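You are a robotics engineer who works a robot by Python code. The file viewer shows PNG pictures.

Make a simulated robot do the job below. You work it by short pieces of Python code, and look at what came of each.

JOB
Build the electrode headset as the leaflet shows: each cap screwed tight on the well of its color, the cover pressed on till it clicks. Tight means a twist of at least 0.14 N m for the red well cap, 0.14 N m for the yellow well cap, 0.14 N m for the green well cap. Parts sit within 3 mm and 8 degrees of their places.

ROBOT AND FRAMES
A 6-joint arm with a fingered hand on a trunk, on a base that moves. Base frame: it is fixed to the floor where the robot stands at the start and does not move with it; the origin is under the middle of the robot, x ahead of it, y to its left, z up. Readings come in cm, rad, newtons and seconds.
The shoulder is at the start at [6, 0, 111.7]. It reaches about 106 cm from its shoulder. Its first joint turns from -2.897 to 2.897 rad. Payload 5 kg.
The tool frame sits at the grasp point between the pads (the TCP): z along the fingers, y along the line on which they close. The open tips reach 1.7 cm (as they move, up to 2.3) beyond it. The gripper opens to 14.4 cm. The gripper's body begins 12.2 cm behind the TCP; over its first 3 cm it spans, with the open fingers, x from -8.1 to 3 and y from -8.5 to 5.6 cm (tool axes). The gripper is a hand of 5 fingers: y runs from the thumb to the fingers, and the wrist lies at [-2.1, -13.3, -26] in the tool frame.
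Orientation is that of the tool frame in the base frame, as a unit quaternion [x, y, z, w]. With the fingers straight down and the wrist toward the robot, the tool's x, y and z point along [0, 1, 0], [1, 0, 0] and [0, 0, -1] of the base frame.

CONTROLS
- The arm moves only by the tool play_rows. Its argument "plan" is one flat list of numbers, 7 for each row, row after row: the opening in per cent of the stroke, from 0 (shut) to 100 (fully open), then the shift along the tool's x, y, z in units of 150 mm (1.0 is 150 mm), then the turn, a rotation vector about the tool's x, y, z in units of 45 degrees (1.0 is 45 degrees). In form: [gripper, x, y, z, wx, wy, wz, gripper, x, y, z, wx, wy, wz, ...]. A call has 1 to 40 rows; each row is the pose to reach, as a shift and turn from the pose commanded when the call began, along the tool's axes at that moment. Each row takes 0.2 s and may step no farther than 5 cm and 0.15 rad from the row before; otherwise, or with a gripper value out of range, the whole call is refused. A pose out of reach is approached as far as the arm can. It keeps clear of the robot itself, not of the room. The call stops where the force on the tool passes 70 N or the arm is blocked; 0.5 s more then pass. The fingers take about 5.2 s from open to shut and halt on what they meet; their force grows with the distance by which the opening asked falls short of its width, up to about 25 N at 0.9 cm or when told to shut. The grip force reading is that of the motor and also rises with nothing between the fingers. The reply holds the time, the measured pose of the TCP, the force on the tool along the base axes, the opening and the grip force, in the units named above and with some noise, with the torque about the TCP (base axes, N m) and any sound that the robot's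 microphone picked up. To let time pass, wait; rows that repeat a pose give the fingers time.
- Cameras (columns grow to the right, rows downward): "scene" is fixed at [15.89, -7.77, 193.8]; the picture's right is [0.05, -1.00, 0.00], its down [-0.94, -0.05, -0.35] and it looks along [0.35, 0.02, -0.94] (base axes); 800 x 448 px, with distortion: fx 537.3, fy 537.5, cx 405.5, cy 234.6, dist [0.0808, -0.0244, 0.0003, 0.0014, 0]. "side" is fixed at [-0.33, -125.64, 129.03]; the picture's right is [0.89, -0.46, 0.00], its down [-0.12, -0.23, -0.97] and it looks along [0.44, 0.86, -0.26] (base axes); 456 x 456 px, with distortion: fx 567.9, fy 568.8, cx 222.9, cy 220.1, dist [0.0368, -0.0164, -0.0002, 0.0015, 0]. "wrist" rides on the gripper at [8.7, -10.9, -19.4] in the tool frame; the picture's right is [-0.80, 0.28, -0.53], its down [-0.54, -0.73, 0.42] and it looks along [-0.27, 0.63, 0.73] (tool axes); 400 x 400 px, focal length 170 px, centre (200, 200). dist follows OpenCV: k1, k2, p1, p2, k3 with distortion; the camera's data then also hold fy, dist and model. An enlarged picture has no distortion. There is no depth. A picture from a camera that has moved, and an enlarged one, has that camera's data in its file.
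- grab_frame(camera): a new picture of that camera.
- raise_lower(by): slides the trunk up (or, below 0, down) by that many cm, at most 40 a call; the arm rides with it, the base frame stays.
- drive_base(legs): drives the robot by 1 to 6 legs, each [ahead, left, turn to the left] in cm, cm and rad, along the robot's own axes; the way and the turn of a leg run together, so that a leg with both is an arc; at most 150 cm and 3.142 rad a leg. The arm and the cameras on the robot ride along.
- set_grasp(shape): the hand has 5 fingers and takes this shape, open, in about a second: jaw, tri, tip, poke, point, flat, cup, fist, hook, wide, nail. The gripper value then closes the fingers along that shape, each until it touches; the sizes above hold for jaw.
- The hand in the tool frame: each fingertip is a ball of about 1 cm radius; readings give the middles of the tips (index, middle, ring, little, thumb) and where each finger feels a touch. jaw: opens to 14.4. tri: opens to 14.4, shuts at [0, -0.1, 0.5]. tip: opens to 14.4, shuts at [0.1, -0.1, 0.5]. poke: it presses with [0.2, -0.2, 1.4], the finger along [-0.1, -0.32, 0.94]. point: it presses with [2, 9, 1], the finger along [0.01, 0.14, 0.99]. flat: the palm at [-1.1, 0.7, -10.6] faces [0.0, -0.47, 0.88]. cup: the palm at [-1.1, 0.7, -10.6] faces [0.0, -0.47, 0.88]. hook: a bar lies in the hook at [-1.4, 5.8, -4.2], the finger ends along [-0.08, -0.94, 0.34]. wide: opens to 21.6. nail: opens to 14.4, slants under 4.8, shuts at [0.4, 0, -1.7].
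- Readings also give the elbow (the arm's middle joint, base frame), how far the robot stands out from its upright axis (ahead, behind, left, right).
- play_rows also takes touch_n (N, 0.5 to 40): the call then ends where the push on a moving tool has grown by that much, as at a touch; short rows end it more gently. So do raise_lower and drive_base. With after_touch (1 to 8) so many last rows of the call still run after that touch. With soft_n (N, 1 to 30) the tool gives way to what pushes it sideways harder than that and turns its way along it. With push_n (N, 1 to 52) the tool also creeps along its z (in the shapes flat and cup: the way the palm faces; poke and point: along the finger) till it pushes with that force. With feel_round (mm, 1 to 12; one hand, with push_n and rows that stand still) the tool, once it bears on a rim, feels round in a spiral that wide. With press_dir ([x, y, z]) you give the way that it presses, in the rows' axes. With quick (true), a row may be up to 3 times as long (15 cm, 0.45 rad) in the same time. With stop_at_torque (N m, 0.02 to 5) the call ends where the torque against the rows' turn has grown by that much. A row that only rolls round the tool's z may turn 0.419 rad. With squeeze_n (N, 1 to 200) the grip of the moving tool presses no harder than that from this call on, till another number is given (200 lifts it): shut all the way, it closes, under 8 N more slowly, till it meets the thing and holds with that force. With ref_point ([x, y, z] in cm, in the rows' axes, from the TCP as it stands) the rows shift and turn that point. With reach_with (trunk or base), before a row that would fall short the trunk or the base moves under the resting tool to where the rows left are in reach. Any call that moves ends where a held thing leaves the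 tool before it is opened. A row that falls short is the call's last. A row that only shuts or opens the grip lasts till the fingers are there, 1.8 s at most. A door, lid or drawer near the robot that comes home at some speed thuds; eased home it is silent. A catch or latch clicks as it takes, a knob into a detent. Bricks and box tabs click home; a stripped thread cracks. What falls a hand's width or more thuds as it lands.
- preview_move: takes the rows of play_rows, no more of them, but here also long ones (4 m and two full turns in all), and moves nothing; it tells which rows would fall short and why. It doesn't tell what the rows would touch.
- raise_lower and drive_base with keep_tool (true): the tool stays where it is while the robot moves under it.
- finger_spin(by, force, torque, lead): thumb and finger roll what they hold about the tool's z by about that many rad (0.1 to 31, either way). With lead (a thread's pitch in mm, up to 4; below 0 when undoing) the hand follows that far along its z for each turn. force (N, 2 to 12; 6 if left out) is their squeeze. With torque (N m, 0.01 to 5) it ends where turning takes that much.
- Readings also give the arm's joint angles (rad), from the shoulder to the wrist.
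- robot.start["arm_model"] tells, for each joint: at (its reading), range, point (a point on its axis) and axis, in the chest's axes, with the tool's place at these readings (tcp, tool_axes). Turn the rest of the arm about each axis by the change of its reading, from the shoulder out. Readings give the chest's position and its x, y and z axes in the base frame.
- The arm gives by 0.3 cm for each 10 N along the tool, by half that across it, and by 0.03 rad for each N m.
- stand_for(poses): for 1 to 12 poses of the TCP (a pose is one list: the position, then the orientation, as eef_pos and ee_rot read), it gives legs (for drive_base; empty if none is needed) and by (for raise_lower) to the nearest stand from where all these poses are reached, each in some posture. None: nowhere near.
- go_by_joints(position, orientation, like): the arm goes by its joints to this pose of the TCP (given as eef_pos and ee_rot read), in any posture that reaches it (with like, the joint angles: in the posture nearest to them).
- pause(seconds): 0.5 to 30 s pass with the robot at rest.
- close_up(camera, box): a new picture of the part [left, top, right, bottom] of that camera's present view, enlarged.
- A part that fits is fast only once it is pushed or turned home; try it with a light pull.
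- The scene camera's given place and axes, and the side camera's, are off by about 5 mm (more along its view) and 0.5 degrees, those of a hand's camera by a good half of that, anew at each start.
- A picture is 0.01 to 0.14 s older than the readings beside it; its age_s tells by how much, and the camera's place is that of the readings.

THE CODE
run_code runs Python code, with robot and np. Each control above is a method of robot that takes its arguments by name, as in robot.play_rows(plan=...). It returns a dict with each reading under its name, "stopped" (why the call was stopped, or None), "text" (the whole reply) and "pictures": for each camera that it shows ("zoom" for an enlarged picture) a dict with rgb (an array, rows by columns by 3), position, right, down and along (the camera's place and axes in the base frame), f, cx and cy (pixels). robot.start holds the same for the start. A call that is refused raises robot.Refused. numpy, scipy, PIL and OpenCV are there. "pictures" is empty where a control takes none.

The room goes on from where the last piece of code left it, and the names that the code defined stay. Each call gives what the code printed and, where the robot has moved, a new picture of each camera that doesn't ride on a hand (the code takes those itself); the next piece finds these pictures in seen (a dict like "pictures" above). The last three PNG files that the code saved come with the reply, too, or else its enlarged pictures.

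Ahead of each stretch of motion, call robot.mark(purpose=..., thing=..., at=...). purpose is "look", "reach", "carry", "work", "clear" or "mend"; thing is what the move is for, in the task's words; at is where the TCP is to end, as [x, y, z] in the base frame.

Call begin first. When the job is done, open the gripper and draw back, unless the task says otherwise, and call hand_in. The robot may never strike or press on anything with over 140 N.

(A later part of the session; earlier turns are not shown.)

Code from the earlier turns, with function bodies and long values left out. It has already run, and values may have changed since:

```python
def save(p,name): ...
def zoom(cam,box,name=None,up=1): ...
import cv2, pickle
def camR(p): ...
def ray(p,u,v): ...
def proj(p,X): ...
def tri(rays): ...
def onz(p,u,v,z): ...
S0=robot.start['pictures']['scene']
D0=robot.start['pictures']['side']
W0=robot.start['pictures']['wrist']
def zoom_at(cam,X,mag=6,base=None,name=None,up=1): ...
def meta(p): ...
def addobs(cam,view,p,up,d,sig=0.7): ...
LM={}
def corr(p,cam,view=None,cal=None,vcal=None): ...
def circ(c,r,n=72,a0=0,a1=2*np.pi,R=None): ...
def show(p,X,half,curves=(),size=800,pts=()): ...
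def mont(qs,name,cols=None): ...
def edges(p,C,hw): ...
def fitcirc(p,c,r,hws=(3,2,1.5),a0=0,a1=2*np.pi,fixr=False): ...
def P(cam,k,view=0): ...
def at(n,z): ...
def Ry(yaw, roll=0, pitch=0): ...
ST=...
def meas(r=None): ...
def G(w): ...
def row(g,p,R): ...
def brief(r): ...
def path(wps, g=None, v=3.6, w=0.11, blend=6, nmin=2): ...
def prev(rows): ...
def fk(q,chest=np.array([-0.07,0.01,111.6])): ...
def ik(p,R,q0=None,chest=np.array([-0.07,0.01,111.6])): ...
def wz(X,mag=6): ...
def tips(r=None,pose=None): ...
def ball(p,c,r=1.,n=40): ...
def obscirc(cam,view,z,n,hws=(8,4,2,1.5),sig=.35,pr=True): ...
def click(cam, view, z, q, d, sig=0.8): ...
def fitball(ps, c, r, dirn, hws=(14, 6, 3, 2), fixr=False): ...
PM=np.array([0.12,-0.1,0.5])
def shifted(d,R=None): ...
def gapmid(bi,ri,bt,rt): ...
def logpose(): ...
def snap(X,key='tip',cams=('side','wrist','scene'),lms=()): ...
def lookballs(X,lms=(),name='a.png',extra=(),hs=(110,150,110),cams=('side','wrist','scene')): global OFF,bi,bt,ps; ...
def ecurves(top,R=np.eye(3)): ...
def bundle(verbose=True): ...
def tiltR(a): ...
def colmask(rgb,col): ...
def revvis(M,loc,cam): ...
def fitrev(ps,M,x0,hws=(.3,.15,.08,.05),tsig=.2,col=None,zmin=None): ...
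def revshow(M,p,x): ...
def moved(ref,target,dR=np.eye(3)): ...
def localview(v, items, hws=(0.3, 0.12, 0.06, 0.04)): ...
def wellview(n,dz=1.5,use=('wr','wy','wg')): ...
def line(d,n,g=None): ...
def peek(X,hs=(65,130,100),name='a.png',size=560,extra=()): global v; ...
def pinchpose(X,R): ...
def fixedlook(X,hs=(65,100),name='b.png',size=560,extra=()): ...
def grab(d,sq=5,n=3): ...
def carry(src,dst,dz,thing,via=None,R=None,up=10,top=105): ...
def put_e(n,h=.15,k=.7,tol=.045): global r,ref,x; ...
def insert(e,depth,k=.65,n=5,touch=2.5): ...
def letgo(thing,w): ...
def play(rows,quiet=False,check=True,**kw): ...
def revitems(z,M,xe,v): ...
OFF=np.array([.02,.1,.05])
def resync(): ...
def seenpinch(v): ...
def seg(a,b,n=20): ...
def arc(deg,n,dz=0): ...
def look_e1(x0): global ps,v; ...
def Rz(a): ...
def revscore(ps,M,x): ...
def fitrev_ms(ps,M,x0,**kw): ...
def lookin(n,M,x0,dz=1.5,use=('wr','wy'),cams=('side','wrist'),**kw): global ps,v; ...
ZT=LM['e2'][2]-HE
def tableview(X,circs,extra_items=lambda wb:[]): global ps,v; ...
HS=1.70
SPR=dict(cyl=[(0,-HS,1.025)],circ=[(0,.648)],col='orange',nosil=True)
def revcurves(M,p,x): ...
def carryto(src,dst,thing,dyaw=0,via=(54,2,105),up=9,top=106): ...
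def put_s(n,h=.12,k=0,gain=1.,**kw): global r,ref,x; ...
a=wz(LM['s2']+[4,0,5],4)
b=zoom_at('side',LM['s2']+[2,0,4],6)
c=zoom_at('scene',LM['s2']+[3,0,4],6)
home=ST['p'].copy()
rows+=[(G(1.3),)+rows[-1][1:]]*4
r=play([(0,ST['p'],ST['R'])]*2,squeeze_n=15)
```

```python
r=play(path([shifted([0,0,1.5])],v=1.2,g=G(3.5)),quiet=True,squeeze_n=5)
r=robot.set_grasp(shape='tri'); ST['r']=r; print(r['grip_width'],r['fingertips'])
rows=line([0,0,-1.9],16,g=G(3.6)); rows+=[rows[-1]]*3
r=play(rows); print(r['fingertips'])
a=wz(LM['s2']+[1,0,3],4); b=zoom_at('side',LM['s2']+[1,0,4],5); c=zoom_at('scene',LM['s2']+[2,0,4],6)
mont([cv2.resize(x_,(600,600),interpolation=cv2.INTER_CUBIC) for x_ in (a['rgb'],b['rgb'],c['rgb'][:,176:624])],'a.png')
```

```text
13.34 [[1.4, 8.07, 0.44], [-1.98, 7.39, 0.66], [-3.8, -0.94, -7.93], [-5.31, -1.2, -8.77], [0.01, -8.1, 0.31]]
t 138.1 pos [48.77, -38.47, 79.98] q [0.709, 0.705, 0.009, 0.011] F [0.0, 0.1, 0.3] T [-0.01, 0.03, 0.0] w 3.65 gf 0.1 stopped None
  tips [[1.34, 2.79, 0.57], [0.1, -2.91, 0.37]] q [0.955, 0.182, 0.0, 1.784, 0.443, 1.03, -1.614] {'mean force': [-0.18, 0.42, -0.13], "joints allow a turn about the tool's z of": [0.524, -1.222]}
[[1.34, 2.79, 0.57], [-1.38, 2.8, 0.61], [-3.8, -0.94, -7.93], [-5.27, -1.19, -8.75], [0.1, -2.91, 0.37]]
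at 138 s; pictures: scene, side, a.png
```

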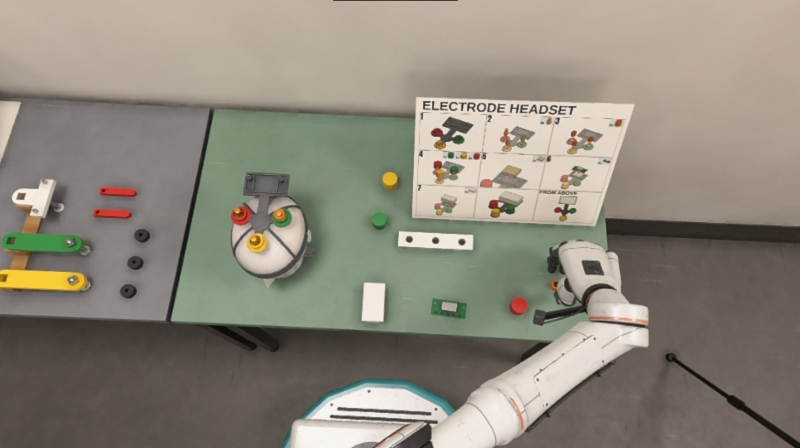

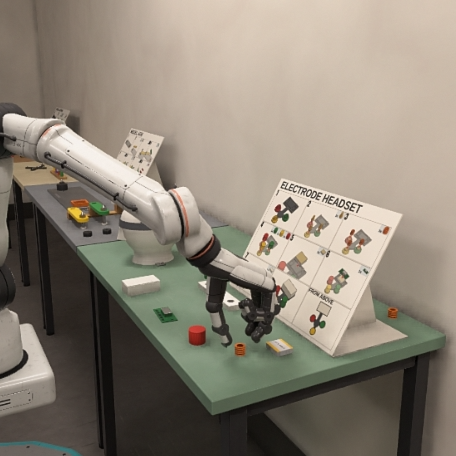

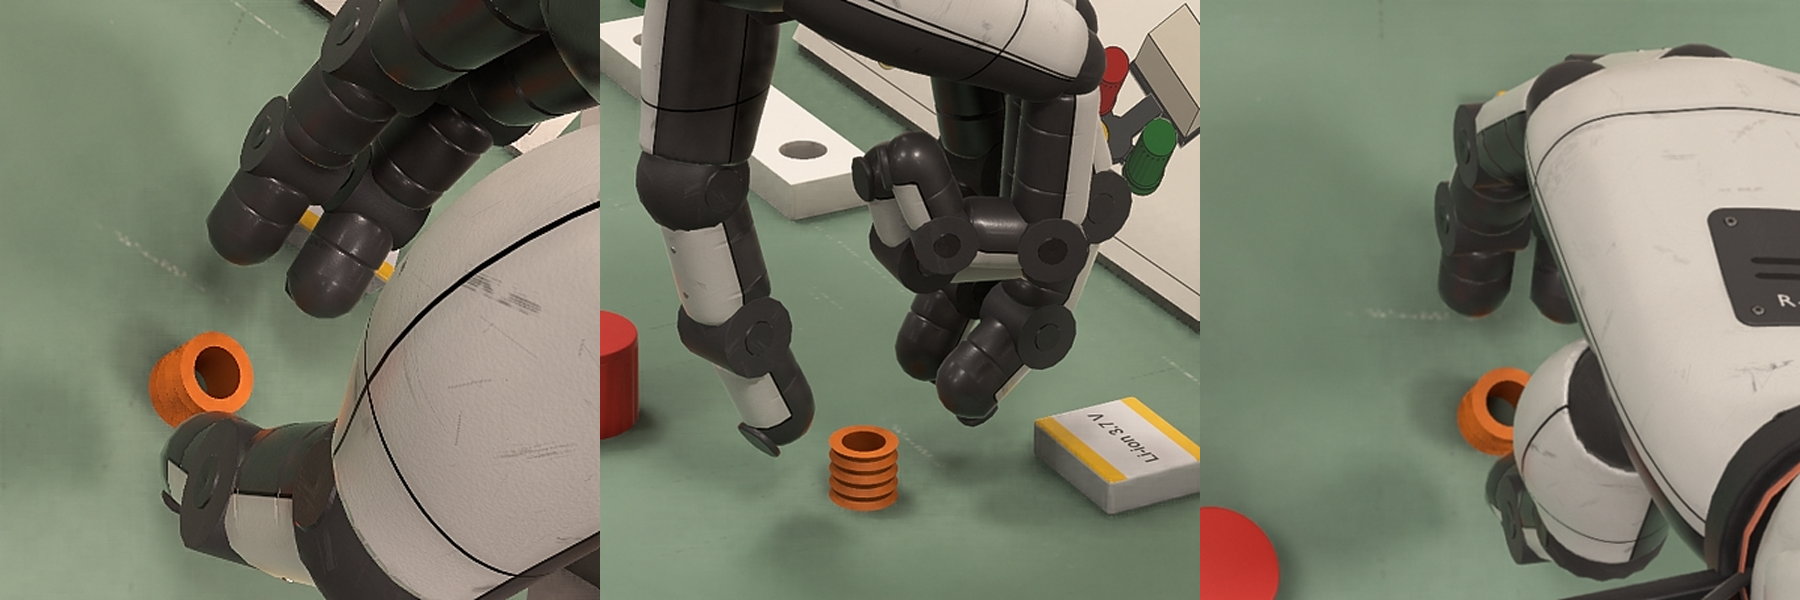

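```python
robot.mark(purpose='reach',thing='spring',at=list(home))
pin=tableview(LM['s2'],('s2','cr','rh3')); T=LM['s2']+[-.27,.06,-.3]; d=T-pin; print(d)
r=play(path([shifted(d*[.85,.85,1])],v=.8,nmin=3),touch_n=3)
pin=tableview(LM['s2'],('s2','cr','rh3')); d=T-pin; print(d)
if np.linalg.norm(d)<.17 and d[2]>-.1:
    r=play([(0,ST['p'],ST['R'])]*3,squeeze_n=4); peek(LM['s2']-[0,0,.5],hs=(100,140,100),size=480); print(r['fingertips'])
```

```text
view [-0.046 -0.141 -0.055] [ 0.003 -0.014  0.102] [70, 59, 70] 0.23
[-0.348 -0.02  -2.042]
t 139.9 pos [48.46, -38.47, 77.85] q [0.709, 0.705, 0.009, 0.011] F [-0.5, -0.6, -0.2] T [-0.03, -0.02, 0.05] w 3.65 gf 0.1 stopped None
  tips [[1.34, 2.79, 0.57], [0.1, -2.91, 0.37]] q [0.958, 0.195, 0.0, 1.82, 0.483, 0.988, -1.649] {"joints allow a turn about the tool's z of": [0.524, -1.222]}
view [-0.005 -0.105 -0.076] [ 0.064 -0.037  0.04 ] [70, 59, 70] 0.19
[-0.075 -0.066  0.048]
t 141.8 pos [48.41, -38.52, 77.86] q [0.709, 0.705, 0.009, 0.011] F [-0.8, 0.1, 0.4] T [-0.01, 0.02, 0.06] w 1.07 gf 2.8 stopped None
  tips [[1.24, 1.71, 0.59], [0.05, -1.81, 0.38]] q [0.96, 0.195, 0.0, 1.82, 0.483, 0.99, -1.651] {'mean force': [-0.06, 0.17, 0.16], 'touch': [[0.86, 1.09, 0.57], [-0.54, 0.69, 0.45], None, None, [0.18, -0.78, 0.46]], "joints allow a turn about the tool's z of": [0.524, -1.222]}
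[[1.24, 1.71, 0.59], [-1.2, 1.21, 0.49], [-3.54, -0.91, -8.61], [-5.19, -1.0, -9.37], [0.05, -1.81, 0.38]]
at 142 s; pictures: scene, side, a.png
```

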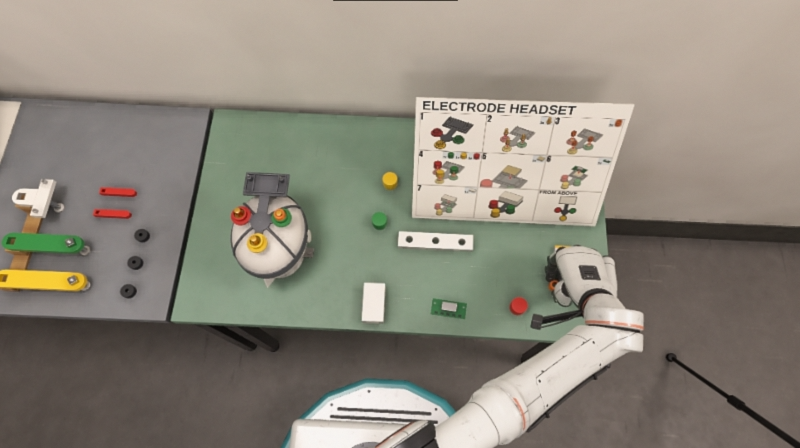

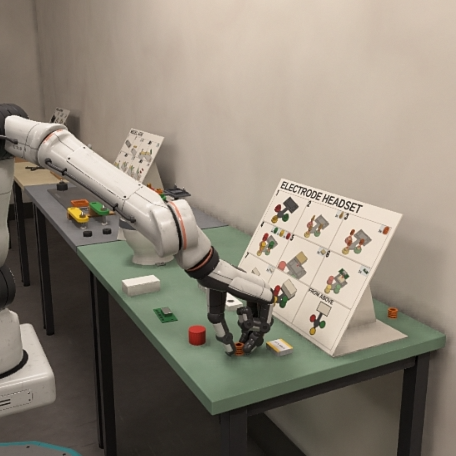

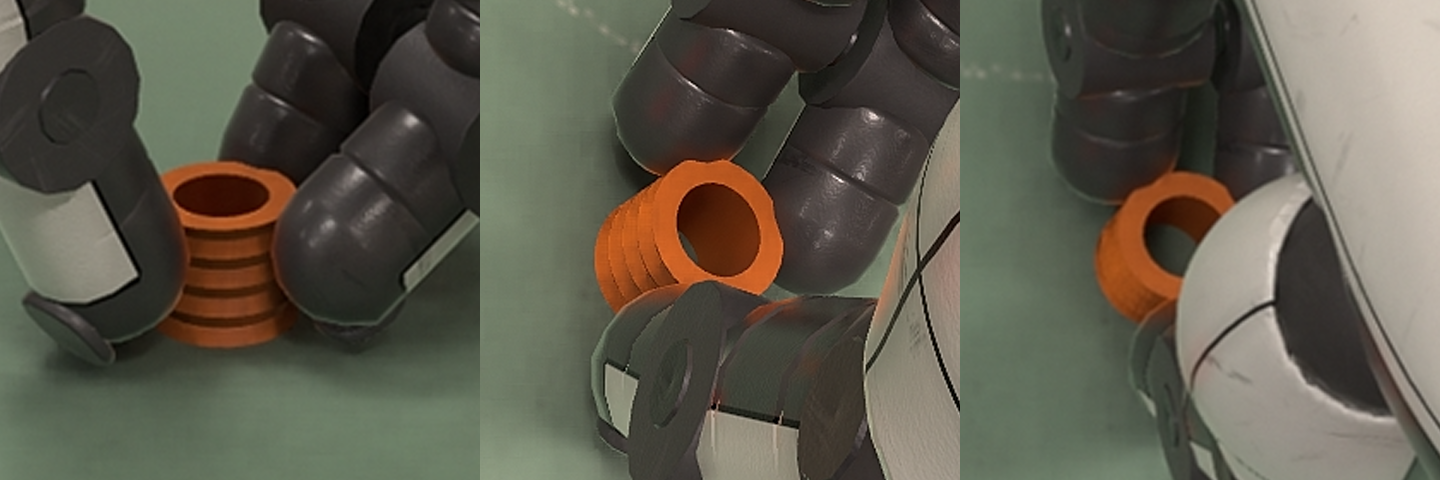

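```python
r=carryto(LM['s2']+[-.1,.15,0],LM['topwy']+[0.1,0.05,HS+.55],'spring')
x=lookin('wy',SPR,np.r_[LM['topwy']+[0,0,HS+.5],0,0],2.0); ref=x[:3]-HS*tiltR(x[3:])[:,2]; print(ref-LM['topwy'])
```

```text
t 148.3 pos [49.33, 23.13, 99.55] q [0.709, 0.705, 0.009, 0.012] F [-0.5, 0.1, -1.0] T [0.0, -0.01, -0.04] w 1.16 gf 4.3 stopped None
  tips [[1.19, 1.63, 0.45], [0.0, -1.72, 0.47]] q [-0.625, -0.244, 0.0, 1.758, -0.789, 1.29, 0.361] {'touch': [[0.7, 1.09, 0.54], [-0.52, 0.74, 0.5], None, None, [0.16, -0.86, 0.38]], "joints allow a turn about the tool's z of": [1.396, -2.269]}
view [-0.004 -0.014 -0.055] [0.015 0.017 0.024] [35, 69] 0.21
rev [49.274 23.717 99.461] tilt [-1.136  0.856] [87, 115] 0.23
[-0.051  0.26   0.357]
at 148 s; pictures: scene, side, a.png
```

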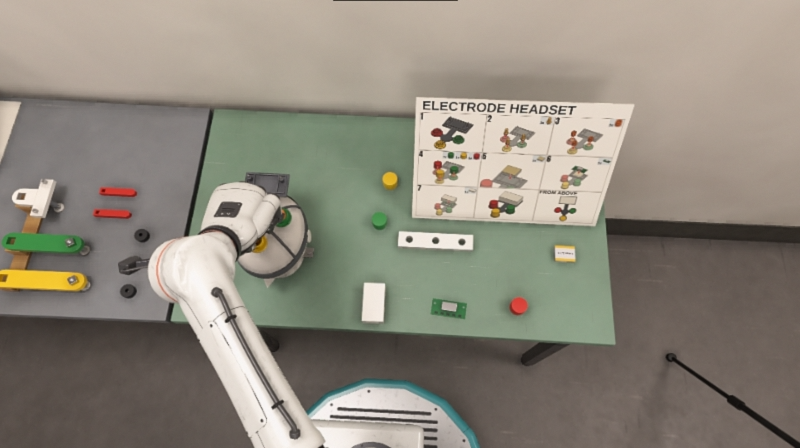

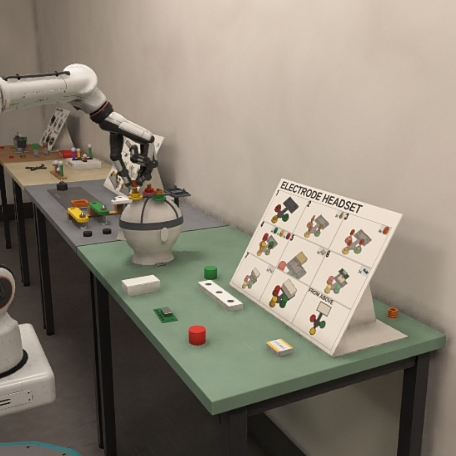

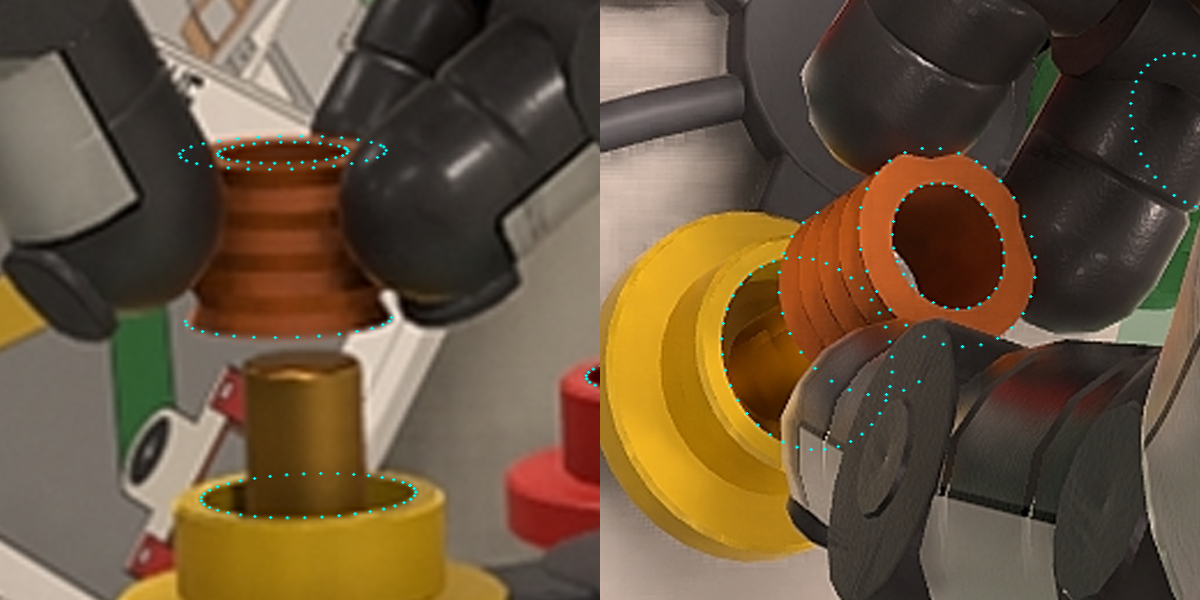

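```python
e=put_s('wy',.14,0,.85)
if np.hypot(*e[:2])<.14:
    r=insert(e,.3+e[2],k=.6,n=3,touch=2)
    x=lookin('wy',SPR,np.r_[LM['topwy']+[0,0,HS-.25],x[3:]],1.8); ref=x[:3]-HS*tiltR(x[3:])[:,2]; e=ref-LM['topwy']; print(e)
```

```text
view [-0.047 -0.106 -0.004] [ 0.077 -0.034  0.014] [41, 70] 0.03
rev [49.334 23.476 99.235] tilt [-1.46   0.141] [78, 116] 0.2
offset [0.03  0.009 0.131]
t 150.4 pos [49.41, 22.91, 98.92] q [0.709, 0.705, 0.009, 0.012] F [0.0, -0.2, 0.1] T [-0.01, 0.01, 0.01] w 1.17 gf 3.5 stopped None
  tips [[1.19, 1.63, 0.45], [0.0, -1.72, 0.47]] q [-0.621, -0.246, 0.0, 1.772, -0.784, 1.274, 0.367] {'touch': [[0.67, 1.06, 0.48], [-0.59, 0.68, 0.57], None, None, [0.13, -0.76, 0.35]], "joints allow a turn about the tool's z of": [1.571, -2.269]}
view [-0.016  0.031 -0.035] [-0.027 -0.009  0.004] [37, 70] 0.05
rev [49.362 23.524 98.955] tilt [-1.5    0.216] [83, 115] 0.22
[ 0.056  0.055 -0.148]
at 150 s; pictures: scene, side, a.png
```

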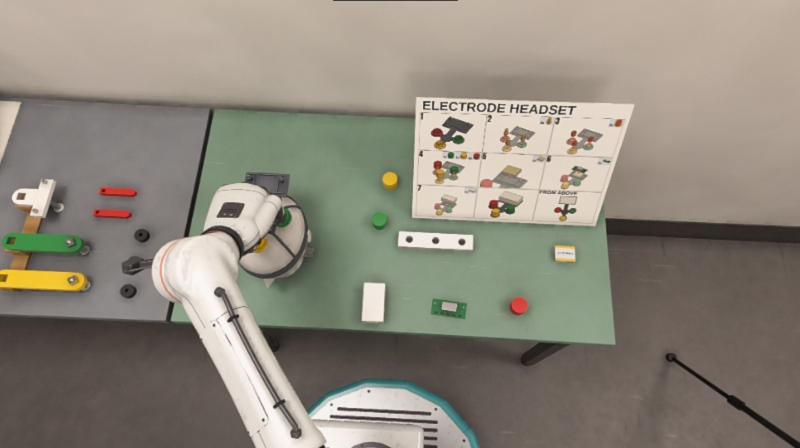

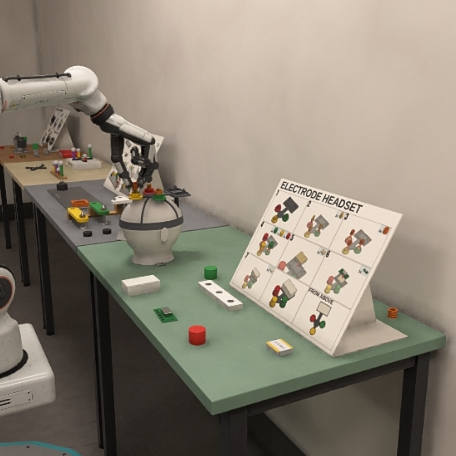

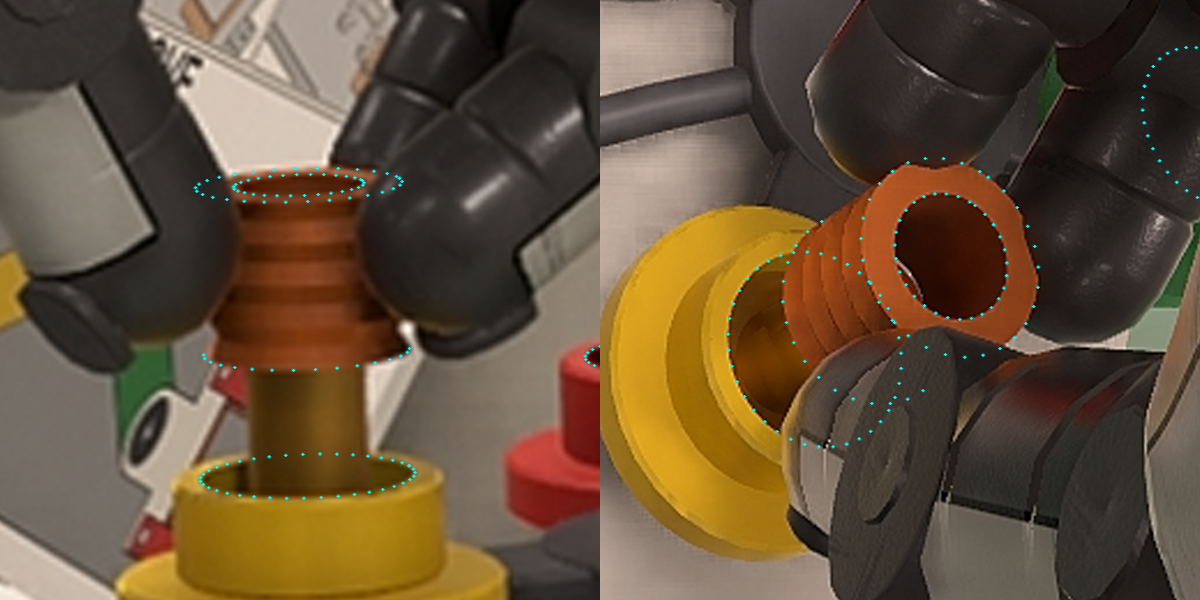

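```python
r=insert(ref-LM['wy'],1.55,k=.8,n=8,touch=2.2)
peek(LM['wy']+[0,0,.7],size=500)
```

```text
t 152.9 pos [49.33, 22.88, 97.73] q [0.709, 0.705, 0.01, 0.012] F [-0.9, 0.1, 0.8] T [0.0, -0.03, -0.02] w 1.1 gf 4.7 stopped stopped in row 9: the force on the tool changed by as much as was asked; the commanded pose now lies on the row's line, as far along as the tool got
  tips [[1.19, 1.63, 0.45], [-0.05, -1.8, 0.4]] q [-0.618, -0.255, 0.0, 1.813, -0.775, 1.234, 0.393] {'touch': [[0.7, 1.01, 0.55], [-0.73, 0.62, 1.07], None, None, [0.09, -0.86, 0.38]], "joints allow a turn about the tool's z of": [1.571, -2.269], 'stopped in row 9': "the force on the tool changed by as much as was asked; the commanded pose now lies on the row's line, as far along as the tool got"}
at 153 s; pictures: scene, side, a.png
```

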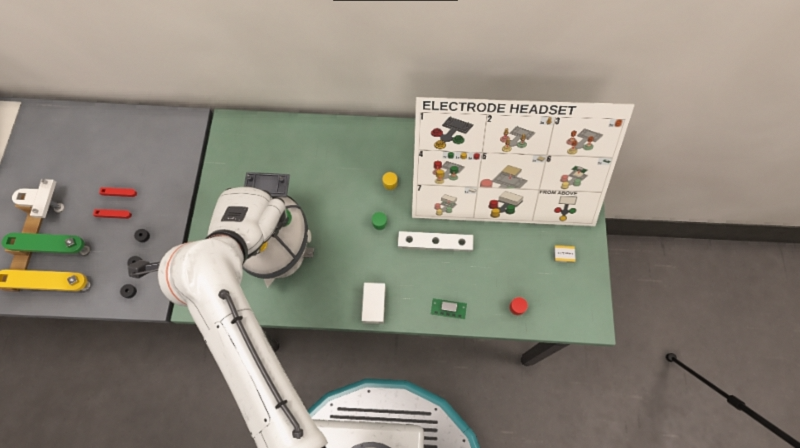

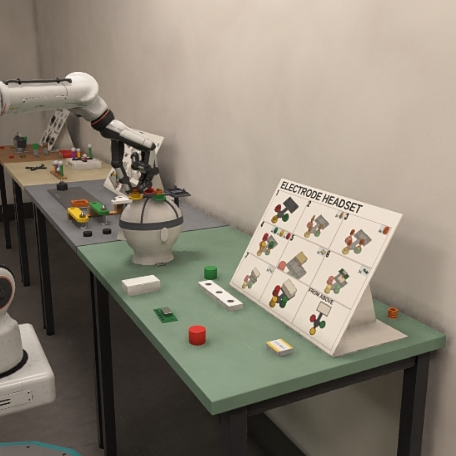

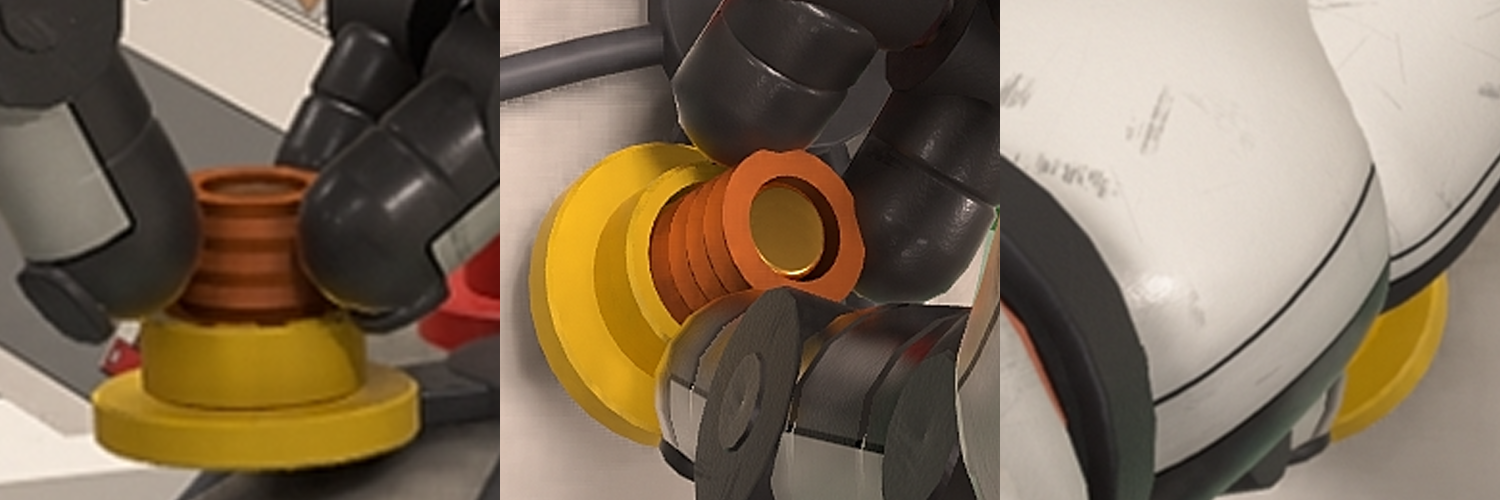

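```python
letgo('spring',3.3); resync()
r=play(path([shifted([0,0,7]),shifted([6,-8,12])],blend=5))
zs_=fixedlook(LM['wy']+[0,0,.5],extra=[circ(LM['wy']+[0,0,1.08],1.025,30)],size=450)
z=corr(zoom_at('side',np.array([86.9,-38.7,77])),'side')
o,dd=ray(z,*proj(z,onz(corr(zoom('side',[320,260,456,396]),'side'),587.5/2.4,398/2.4,LM['s1'][2]))[0]); c0=o+dd*(LM['s1'][2]-o[2])/dd[2]
c,rr,e_,ok=fitcirc(z,c0,.648,(3,2,1.5)); print(c,rr,e_,ok); LM['s3']=c
zs=corr(zoom('side',[320,260,456,396]),'side');Sc=corr(S0,'scene');Dc=corr(D0,'side');Wc=corr(W0,'wrist',0)
print('tBR',onz(zs,1008/2.4,600/2.4,ZT),'foot',onz(zs,708/2.4,616/2.4,ZT+.3),onz(zs,108/2.4,780/2.4,ZT+.3),'strut',onz(zs,454/2.4,496/2.4,ZT+.3))
print('leaf TR',tri([ray(Sc,634,104),ray(Dc,402,213),ray(Wc,582/2.5,378/2.5)]))
print('tripod',onz(Sc,671,357,1),'leg',onz(Sc,520,359,0),onz(Sc,531,365,0),'wall foot',onz(Sc,650,239,0))
print(ST['r']['robot x, y, heading'],ST['r']['chest position'])
```

```text
t 156.9 pos [55.33, 14.92, 109.74] q [0.708, 0.706, 0.009, 0.012] F [0.1, 0.0, 0.8] T [0.03, 0.0, 0.01] w 3.19 gf 0.0 stopped None
  tips [[1.32, 2.6, 0.58], [-0.02, -2.79, 0.53]] q [-0.349, -0.122, 0.0, 1.386, -0.656, 1.475, -0.073] {"joints allow a turn about the tool's z of": [1.222, -1.745]}
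[ 86.906 -38.88   77.711] 0.6456660458880905 0.0055827027038201265 1.0
tBR [ 90.312 -50.591  76.01 ] foot [ 82.335 -48.172  76.31 ] [ 63.504 -48.047  76.31 ] strut [ 81.517 -39.733  76.31 ]
leaf TR (array([ 78.306, -47.854, 102.577]), [0.06179464432364536, 0.10939707897982659, 0.1621333056581198])
tripod [ 46.507 -95.872   1.   ] leg [ 42.803 -44.976   0.   ] [ 40.986 -48.701   0.   ] wall foot [ 89.793 -94.048   0.   ]
[-0.26, -0.21, 0.002] [-0.04, 0.07, 83.73]
at 157 s; pictures: scene, side, b.png
```

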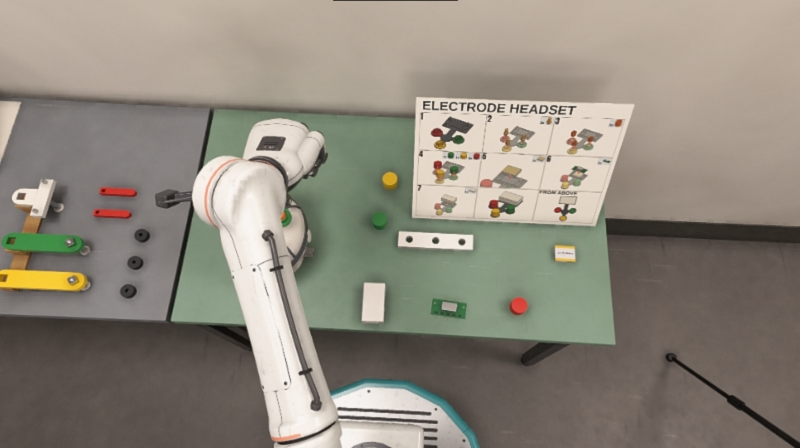

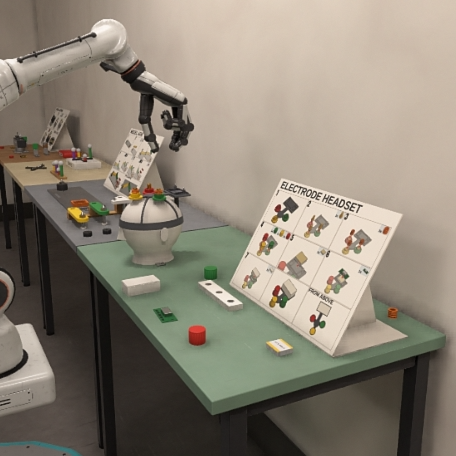

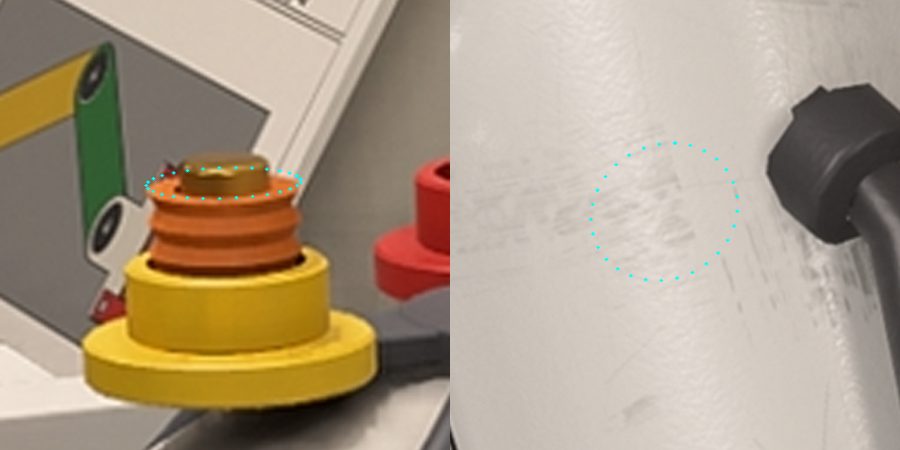

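```python
mp,mR=meas(); mp=mp+OFF
def tow(q): return mp+np.array(q)@mR.T
hs_=corr(zoom_at('side',tow([0,-3,-11]),3),'side'); hw_=corr(zoom_at('wrist',tow([0,1,-5]),2.6),'wrist'); hc_=corr(zoom_at('scene',tow([0,-4,-14]),2.6),'scene')
A=show(hs_,tow([0,-3,-11]),228,size=1000);B=show(hw_,tow([0,1,-5]),200,size=1000);C=show(hc_,tow([0,-4,-14]),224,size=1000)
mont([A,B],'a.png');mont([C],'b.png')
```

```text
at 157 s; pictures: a.png, b.png
```

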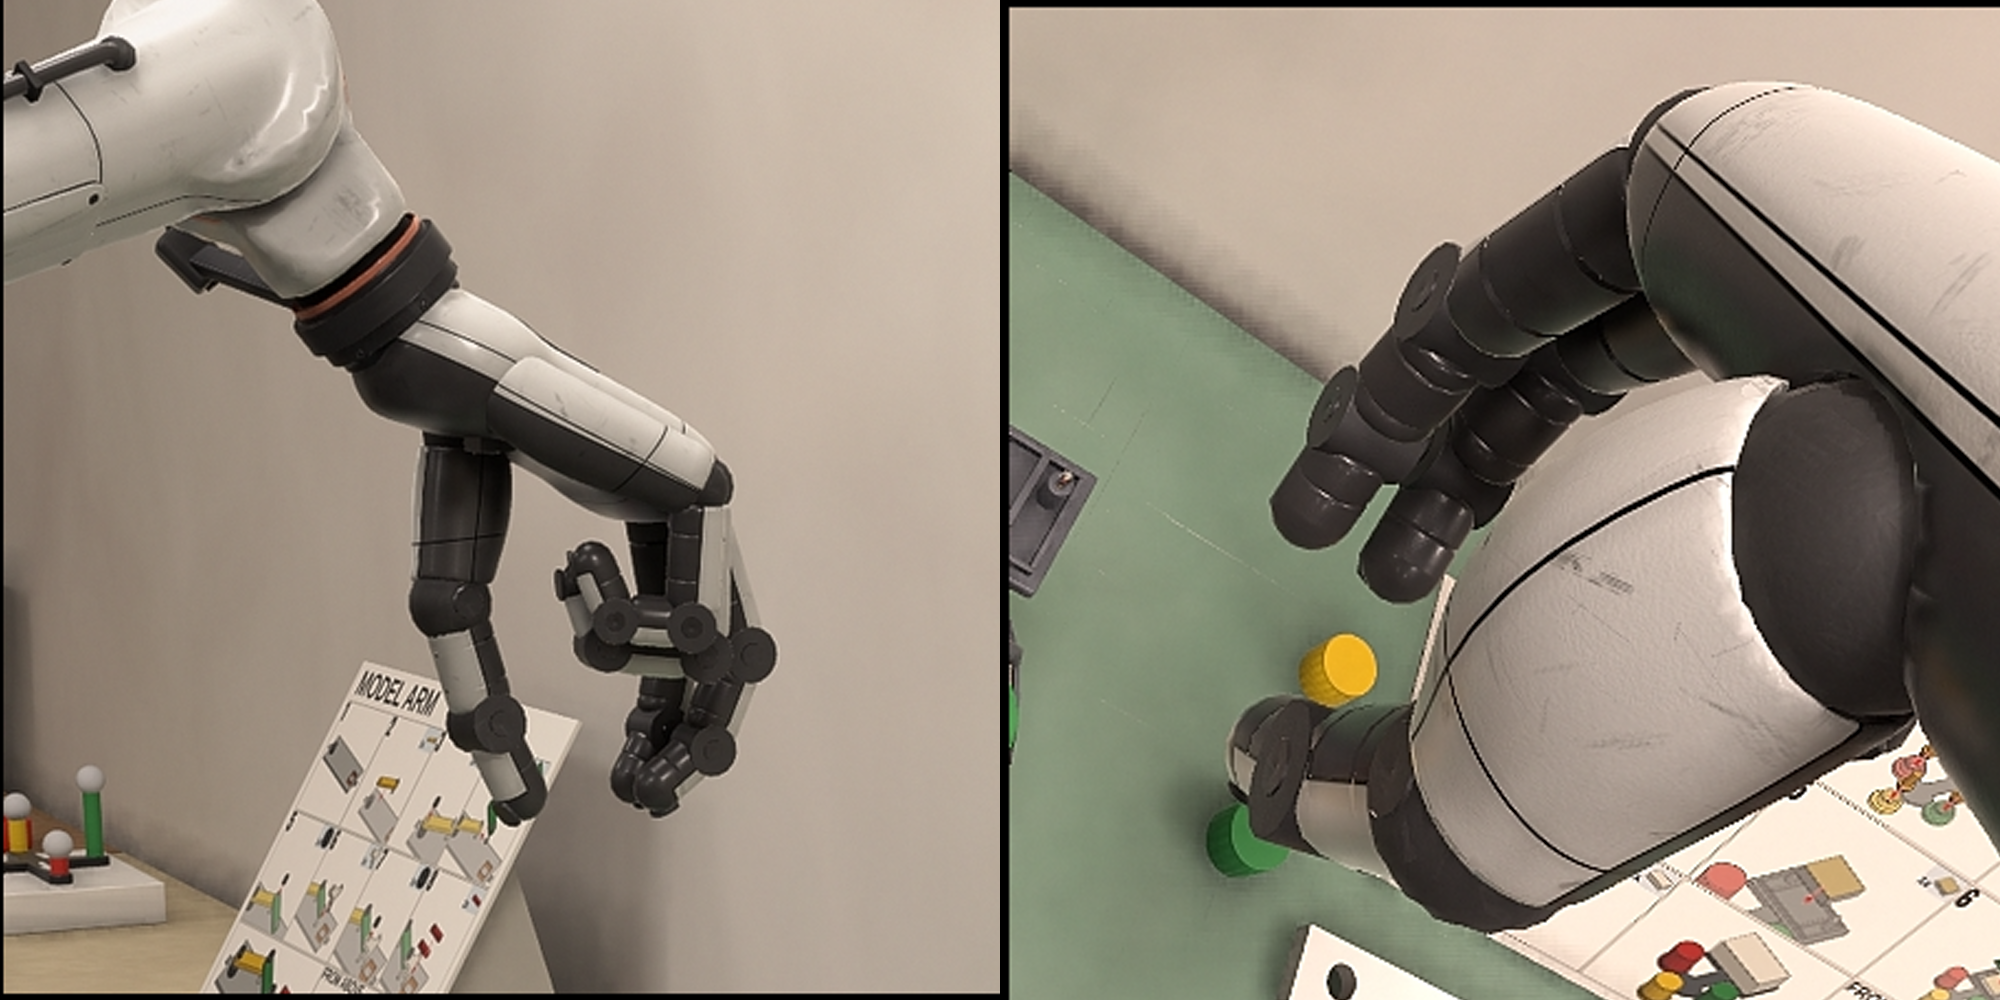

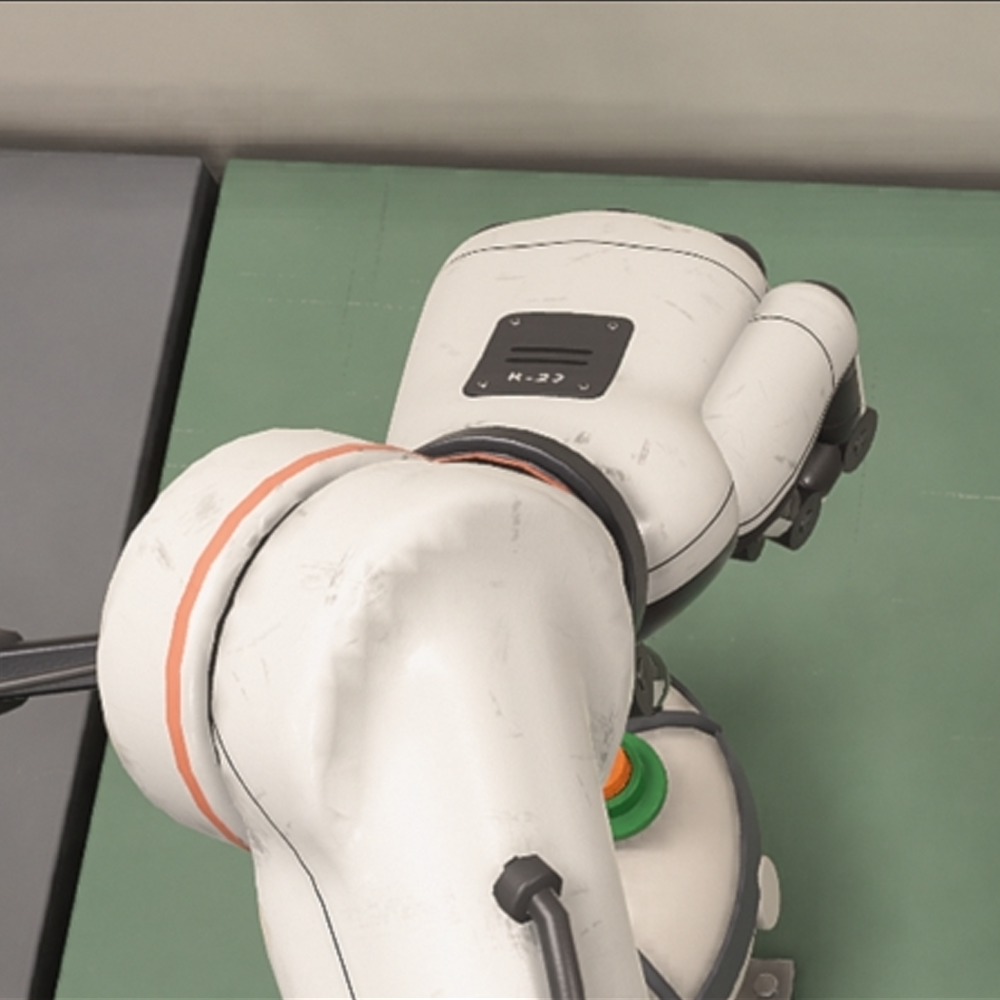

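```python
def onx(p,u,v,xt):
    o,d=ray(p,u,v);o=mR.T@(o-mp);d=mR.T@d;return o+d*(xt-o[0])/d[0]
def tot(X): return mR.T@(X-mp)
print('idx DIP',onx(B,332,407,2.4),'idx PIP',onx(B,428,288,2.6),'idx MCP',onx(B,680,180,1.5))
print('mid DIP',onx(A,713,751,-2.5),'mid PIP',onx(A,753,655,-2.5))
print('thumb IP',onx(A,500,720,-1.2),onx(B,277,767,1.2),'MCP',onx(A,448,600,0),'base',onx(A,465,440,0),onx(B,820,550,0))
for n,a,c in [('little PIP',(692,627),(861,440)),('little DIP',(615,620),(803,522)),('little MCP',(705,482),(820,315))]:
    X,e=tri([ray(A,*a),ray(C,*c)]);print(n,tot(X),e)
print('ring PIP',onx(A,708,660,-4.9),'ring DIP',onx(A,607,650,-4.9),'flange',onx(A,378,292,-2.1),'heel',onx(A,425,365,-2.1),'cam',onx(A,185,255,8.7))
print('px/cm side',A['f']/np.linalg.norm(A['position']-tow([0,-3,-11])),'scene',C['f']/np.linalg.norm(C['position']-tow([0,-13,-26])))
```

```text
idx DIP [ 2.4    3.766 -1.106] idx PIP [ 2.6    5.026 -4.496] idx MCP [  1.5     4.202 -10.453]
mid DIP [-2.5    4.455 -0.81 ] mid PIP [-2.5    6.387 -4.488]
thumb IP [-1.2   -3.995 -2.621] [ 1.2   -4.295 -2.113] MCP [ 0.    -5.397 -7.297] base [  0.     -4.282 -13.357] [  0.     -2.916 -12.147]
little PIP [-7.182  1.842 -6.276] [0.002771936662156665, 0.0027719366621498493]
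little DIP [-5.931 -0.835 -6.627] [0.026907334459593014, 0.026907334459593844]
little MCP [ -6.862   2.774 -11.653] [0.02315910778647561, 0.023159107786458445]
ring PIP [-4.9    3.407 -4.712] ring DIP [-4.9   -0.797 -5.412] flange [ -2.1    -8.084 -19.033] heel [ -2.1    -6.43  -16.305] cam [  8.7   -12.292 -20.592]
px/cm side 24.879060541417626 scene 46.83001622855335
at 157 s; pictures: none, as the robot has not moved
```

```python
def handmodel(w=3.3):
    k=(w-3.3)/2
    ch={'idx':[(0.1,2.65+k,.58,1.1),(.25,3.8+.9*k,-1.1,1.3),(.75,5.05+.6*k,-4.5,1.4),(1.4,3.6,-10.5,1.6)],
     'mid':[(-1.3,3.9,-10.3,1.5),(-1.3,4.2,-4.4,1.3),(-1.3,.2,-4.4,1.3),(-1.3,-.5,-6.7,1.2)],
     'ring':[(-4,3.3,-10.8,1.5),(-3.9,3.4,-4.7,1.3),(-3.7,-.6,-5.4,1.3),(-3.6,-1,-7.9,1.2)],
     'little':[(-6.8,2.8,-11.6,1.5),(-6.2,1.9,-6.3,1.35),(-5.2,-.8,-6.6,1.3),(-5.2,-1.2,-8.8,1.1)],
     'thumb':[(0,-3.4-k,1.2,.7),(0,-2.8-k,.45,1.15),(0,-4.15-.85*k,-2.4,1.5),(0,-5.4-.5*k,-7.3,1.7),(0,-4.3,-13.3,2.1)],
     'palm':[(1.4,3.4,-10.7,2.0),(.8,-5,-15.7,2.3),(-2.1,-6.4,-16.3,3.3),(-5.6,-5,-15.7,2.3),(-6.6,2.8,-11.6,1.6)],
     'wrist':[(-2.1,-8.1,-19,3.9),(-2.1,-11,-23,4.8),(-2.1,-13.3,-26,7.3)],
     'cam':[(8.9,-11.5,-20.1,2.2),(7,-11,-20,1.2),(-2.1,-8.1,-19,1.2)]}
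    Pts=[];N=[]
    for n,c in ch.items():
        for a,b in zip(c[:-1],c[1:]):
            m=max(2,int(np.linalg.norm(np.subtract(a,b)[:3])/.8)+1);Pts+=list(np.linspace(a,b,m));N+=[n]*m
    return np.array(Pts),N
def poly2d(Q,V):
    V=np.array(V,float);d=np.full(len(Q),1e9);ins=np.ones(len(Q),bool)
    for a,b in zip(V,np.roll(V,-1,0)):
        t=np.clip((Q-a)@(b-a)/((b-a)@(b-a)),0,1);d=np.minimum(d,np.linalg.norm(Q-a-t[:,None]*(b-a),axis=1))
        ins&=((b-a)[0]*(Q-a)[:,1]-(b-a)[1]*(Q-a)[:,0])>0
    return np.where(ins,-d,d)
def prism(X,V,y0,y1):
    a=poly2d(X[:,[0,2]],V);b=np.maximum(y0-X[:,1],X[:,1]-y1)
    return np.hypot(np.maximum(a,0),np.maximum(b,0))+np.minimum(np.maximum(a,b),0)
WALL=91.0
def obst(X):
    return dict(wall=WALL-X[:,0],leaf=prism(X,[(63.6,76),(78.7,102.4),(78.3,102.6),(63.2,76.3)],-48,-6),wedge=prism(X,[(64,76),(81.55,76),(75.8,97.5)],-39.75,-14),
      foot=prism(X,[(63.5,75.9),(82.35,75.9),(82.35,76.31),(63.5,76.31)],-48.1,-6),table=prism(X,[(37,72.5),(90.3,72.5),(90.3,76),(37,76)],-50.6,45))
def clear(p,R,H,names=False,skip=True):
    Pts,N=H;X=p+Pts[:,:3]@R.T;o=obst(X);out={}
    for k,d in o.items():
        d=d-Pts[:,3]
        if skip and k in('table','foot'): d=np.where(Pts[:,2]>-3,9,d)
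        i=d.argmin();out[k]=(round(float(d[i]),2),N[i])
    return out if names else min(v[0] for v in out.values())
H=handmodel(3.2);Xp=LM['s3']+[0,0,-.33]
for pitch in (0,-5,-10,-15,-20):
    res=[]
    for yaw in range(-60,181,5):
        for roll in range(-60,91,5):
            R=Ry(yaw,roll,pitch);res.append((clear(Xp-R@PM,R,H),yaw,roll))
    res.sort(reverse=True)
    for c_,yaw,roll in res[:4]+[a for a in res if a[2]<0][:1]:
        R=Ry(yaw,roll,pitch);print(pitch,yaw,roll,clear(Xp-R@PM,R,H,True))
```

```text
0 105 -20 {'wall': (-0.23, 'little'), 'leaf': (0.04, 'wrist'), 'wedge': (0.57, 'palm'), 'foot': (3.65, 'idx'), 'table': (3.38, 'thumb')}
0 110 -25 {'wall': (0.75, 'little'), 'leaf': (0.32, 'wrist'), 'wedge': (-0.49, 'palm'), 'foot': (3.32, 'idx'), 'table': (3.27, 'thumb')}
0 115 -25 {'wall': (-0.46, 'wrist'), 'leaf': (1.36, 'wrist'), 'wedge': (-0.57, 'palm'), 'foot': (3.27, 'idx'), 'table': (3.27, 'thumb')}
0 105 -25 {'wall': (0.5, 'little'), 'leaf': (-0.69, 'wrist'), 'wedge': (-0.36, 'palm'), 'foot': (3.39, 'idx'), 'table': (3.27, 'thumb')}
0 105 -20 {'wall': (-0.23, 'little'), 'leaf': (0.04, 'wrist'), 'wedge': (0.57, 'palm'), 'foot': (3.65, 'idx'), 'table': (3.38, 'thumb')}
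-5 100 -25 {'wall': (0.15, 'little'), 'leaf': (0.59, 'wrist'), 'wedge': (0.03, 'palm'), 'foot': (3.9, 'idx'), 'table': (2.89, 'thumb')}
-5 105 -25 {'wall': (0.3, 'little'), 'leaf': (1.51, 'wrist'), 'wedge': (-0.08, 'palm'), 'foot': (3.8, 'idx'), 'table': (2.89, 'thumb')}
-5 110 -25 {'wall': (0.19, 'wrist'), 'leaf': (2.49, 'wrist'), 'wedge': (-0.14, 'palm'), 'foot': (3.74, 'idx'), 'table': (2.89, 'thumb')}
-5 95 -25 {'wall': (0.01, 'little'), 'leaf': (-0.28, 'wrist'), 'wedge': (0.18, 'palm'), 'foot': (3.86, 'thumb'), 'table': (2.89, 'thumb')}
-5 100 -25 {'wall': (0.15, 'little'), 'leaf': (0.59, 'wrist'), 'wedge': (0.03, 'palm'), 'foot': (3.9, 'idx'), 'table': (2.89, 'thumb')}
-10 105 -25 {'wall': (0.1, 'little'), 'leaf': (3.74, 'wrist'), 'wedge': (0.19, 'palm'), 'foot': (4.19, 'idx'), 'table': (2.48, 'thumb')}
-10 100 -25 {'wall': (0.01, 'little'), 'leaf': (2.78, 'wrist'), 'wedge': (0.23, 'palm'), 'foot': (3.88, 'thumb'), 'table': (2.48, 'thumb')}
-10 95 -25 {'wall': (-0.06, 'little'), 'leaf': (1.84, 'wrist'), 'wedge': (0.27, 'palm'), 'foot': (3.57, 'thumb'), 'table': (2.48, 'thumb')}
-10 90 -25 {'wall': (-0.11, 'little'), 'leaf': (0.93, 'wrist'), 'wedge': (0.15, 'palm'), 'foot': (3.29, 'thumb'), 'table': (2.48, 'thumb')}
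-10 105 -25 {'wall': (0.1, 'little'), 'leaf': (3.74, 'wrist'), 'wedge': (0.19, 'palm'), 'foot': (4.19, 'idx'), 'table': (2.48, 'thumb')}
-15 85 -25 {'wall': (-0.07, 'little'), 'leaf': (1.61, 'wrist'), 'wedge': (0.06, 'palm'), 'foot': (2.7, 'thumb'), 'table': (2.06, 'thumb')}
-15 105 -25 {'wall': (-0.1, 'little'), 'leaf': (5.9, 'wrist'), 'wedge': (0.44, 'palm'), 'foot': (3.98, 'thumb'), 'table': (2.06, 'thumb')}
-15 90 -25 {'wall': (-0.11, 'little'), 'leaf': (2.81, 'wrist'), 'wedge': (0.25, 'palm'), 'foot': (2.98, 'thumb'), 'table': (2.06, 'thumb')}
-15 100 -25 {'wall': (-0.13, 'little'), 'leaf': (4.88, 'wrist'), 'wedge': (0.41, 'palm'), 'foot': (3.62, 'thumb'), 'table': (2.06, 'thumb')}
-15 85 -25 {'wall': (-0.07, 'little'), 'leaf': (1.61, 'wrist'), 'wedge': (0.06, 'palm'), 'foot': (2.7, 'thumb'), 'table': (2.06, 'thumb')}
-20 110 -30 {'wall': (0.38, 'little'), 'leaf': (7.2, 'palm'), 'wedge': (0.26, 'palm'), 'foot': (3.85, 'thumb'), 'table': (1.49, 'thumb')}
-20 115 -35 {'wall': (0.36, 'wrist'), 'leaf': (6.99, 'palm'), 'wedge': (0.05, 'idx'), 'foot': (3.94, 'thumb'), 'table': (1.33, 'thumb')}
-20 85 -25 {'wall': (0.0, 'little'), 'leaf': (3.03, 'cam'), 'wedge': (0.14, 'palm'), 'foot': (2.35, 'thumb'), 'table': (1.62, 'thumb')}
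-20 90 -25 {'wall': (-0.11, 'little'), 'leaf': (4.29, 'wrist'), 'wedge': (0.36, 'palm'), 'foot': (2.67, 'thumb'), 'table': (1.62, 'thumb')}
-20 110 -30 {'wall': (0.38, 'little'), 'leaf': (7.2, 'palm'), 'wedge': (0.26, 'palm'), 'foot': (3.85, 'thumb'), 'table': (1.49, 'thumb')}
at 157 s; pictures: none, as the robot has not moved
```

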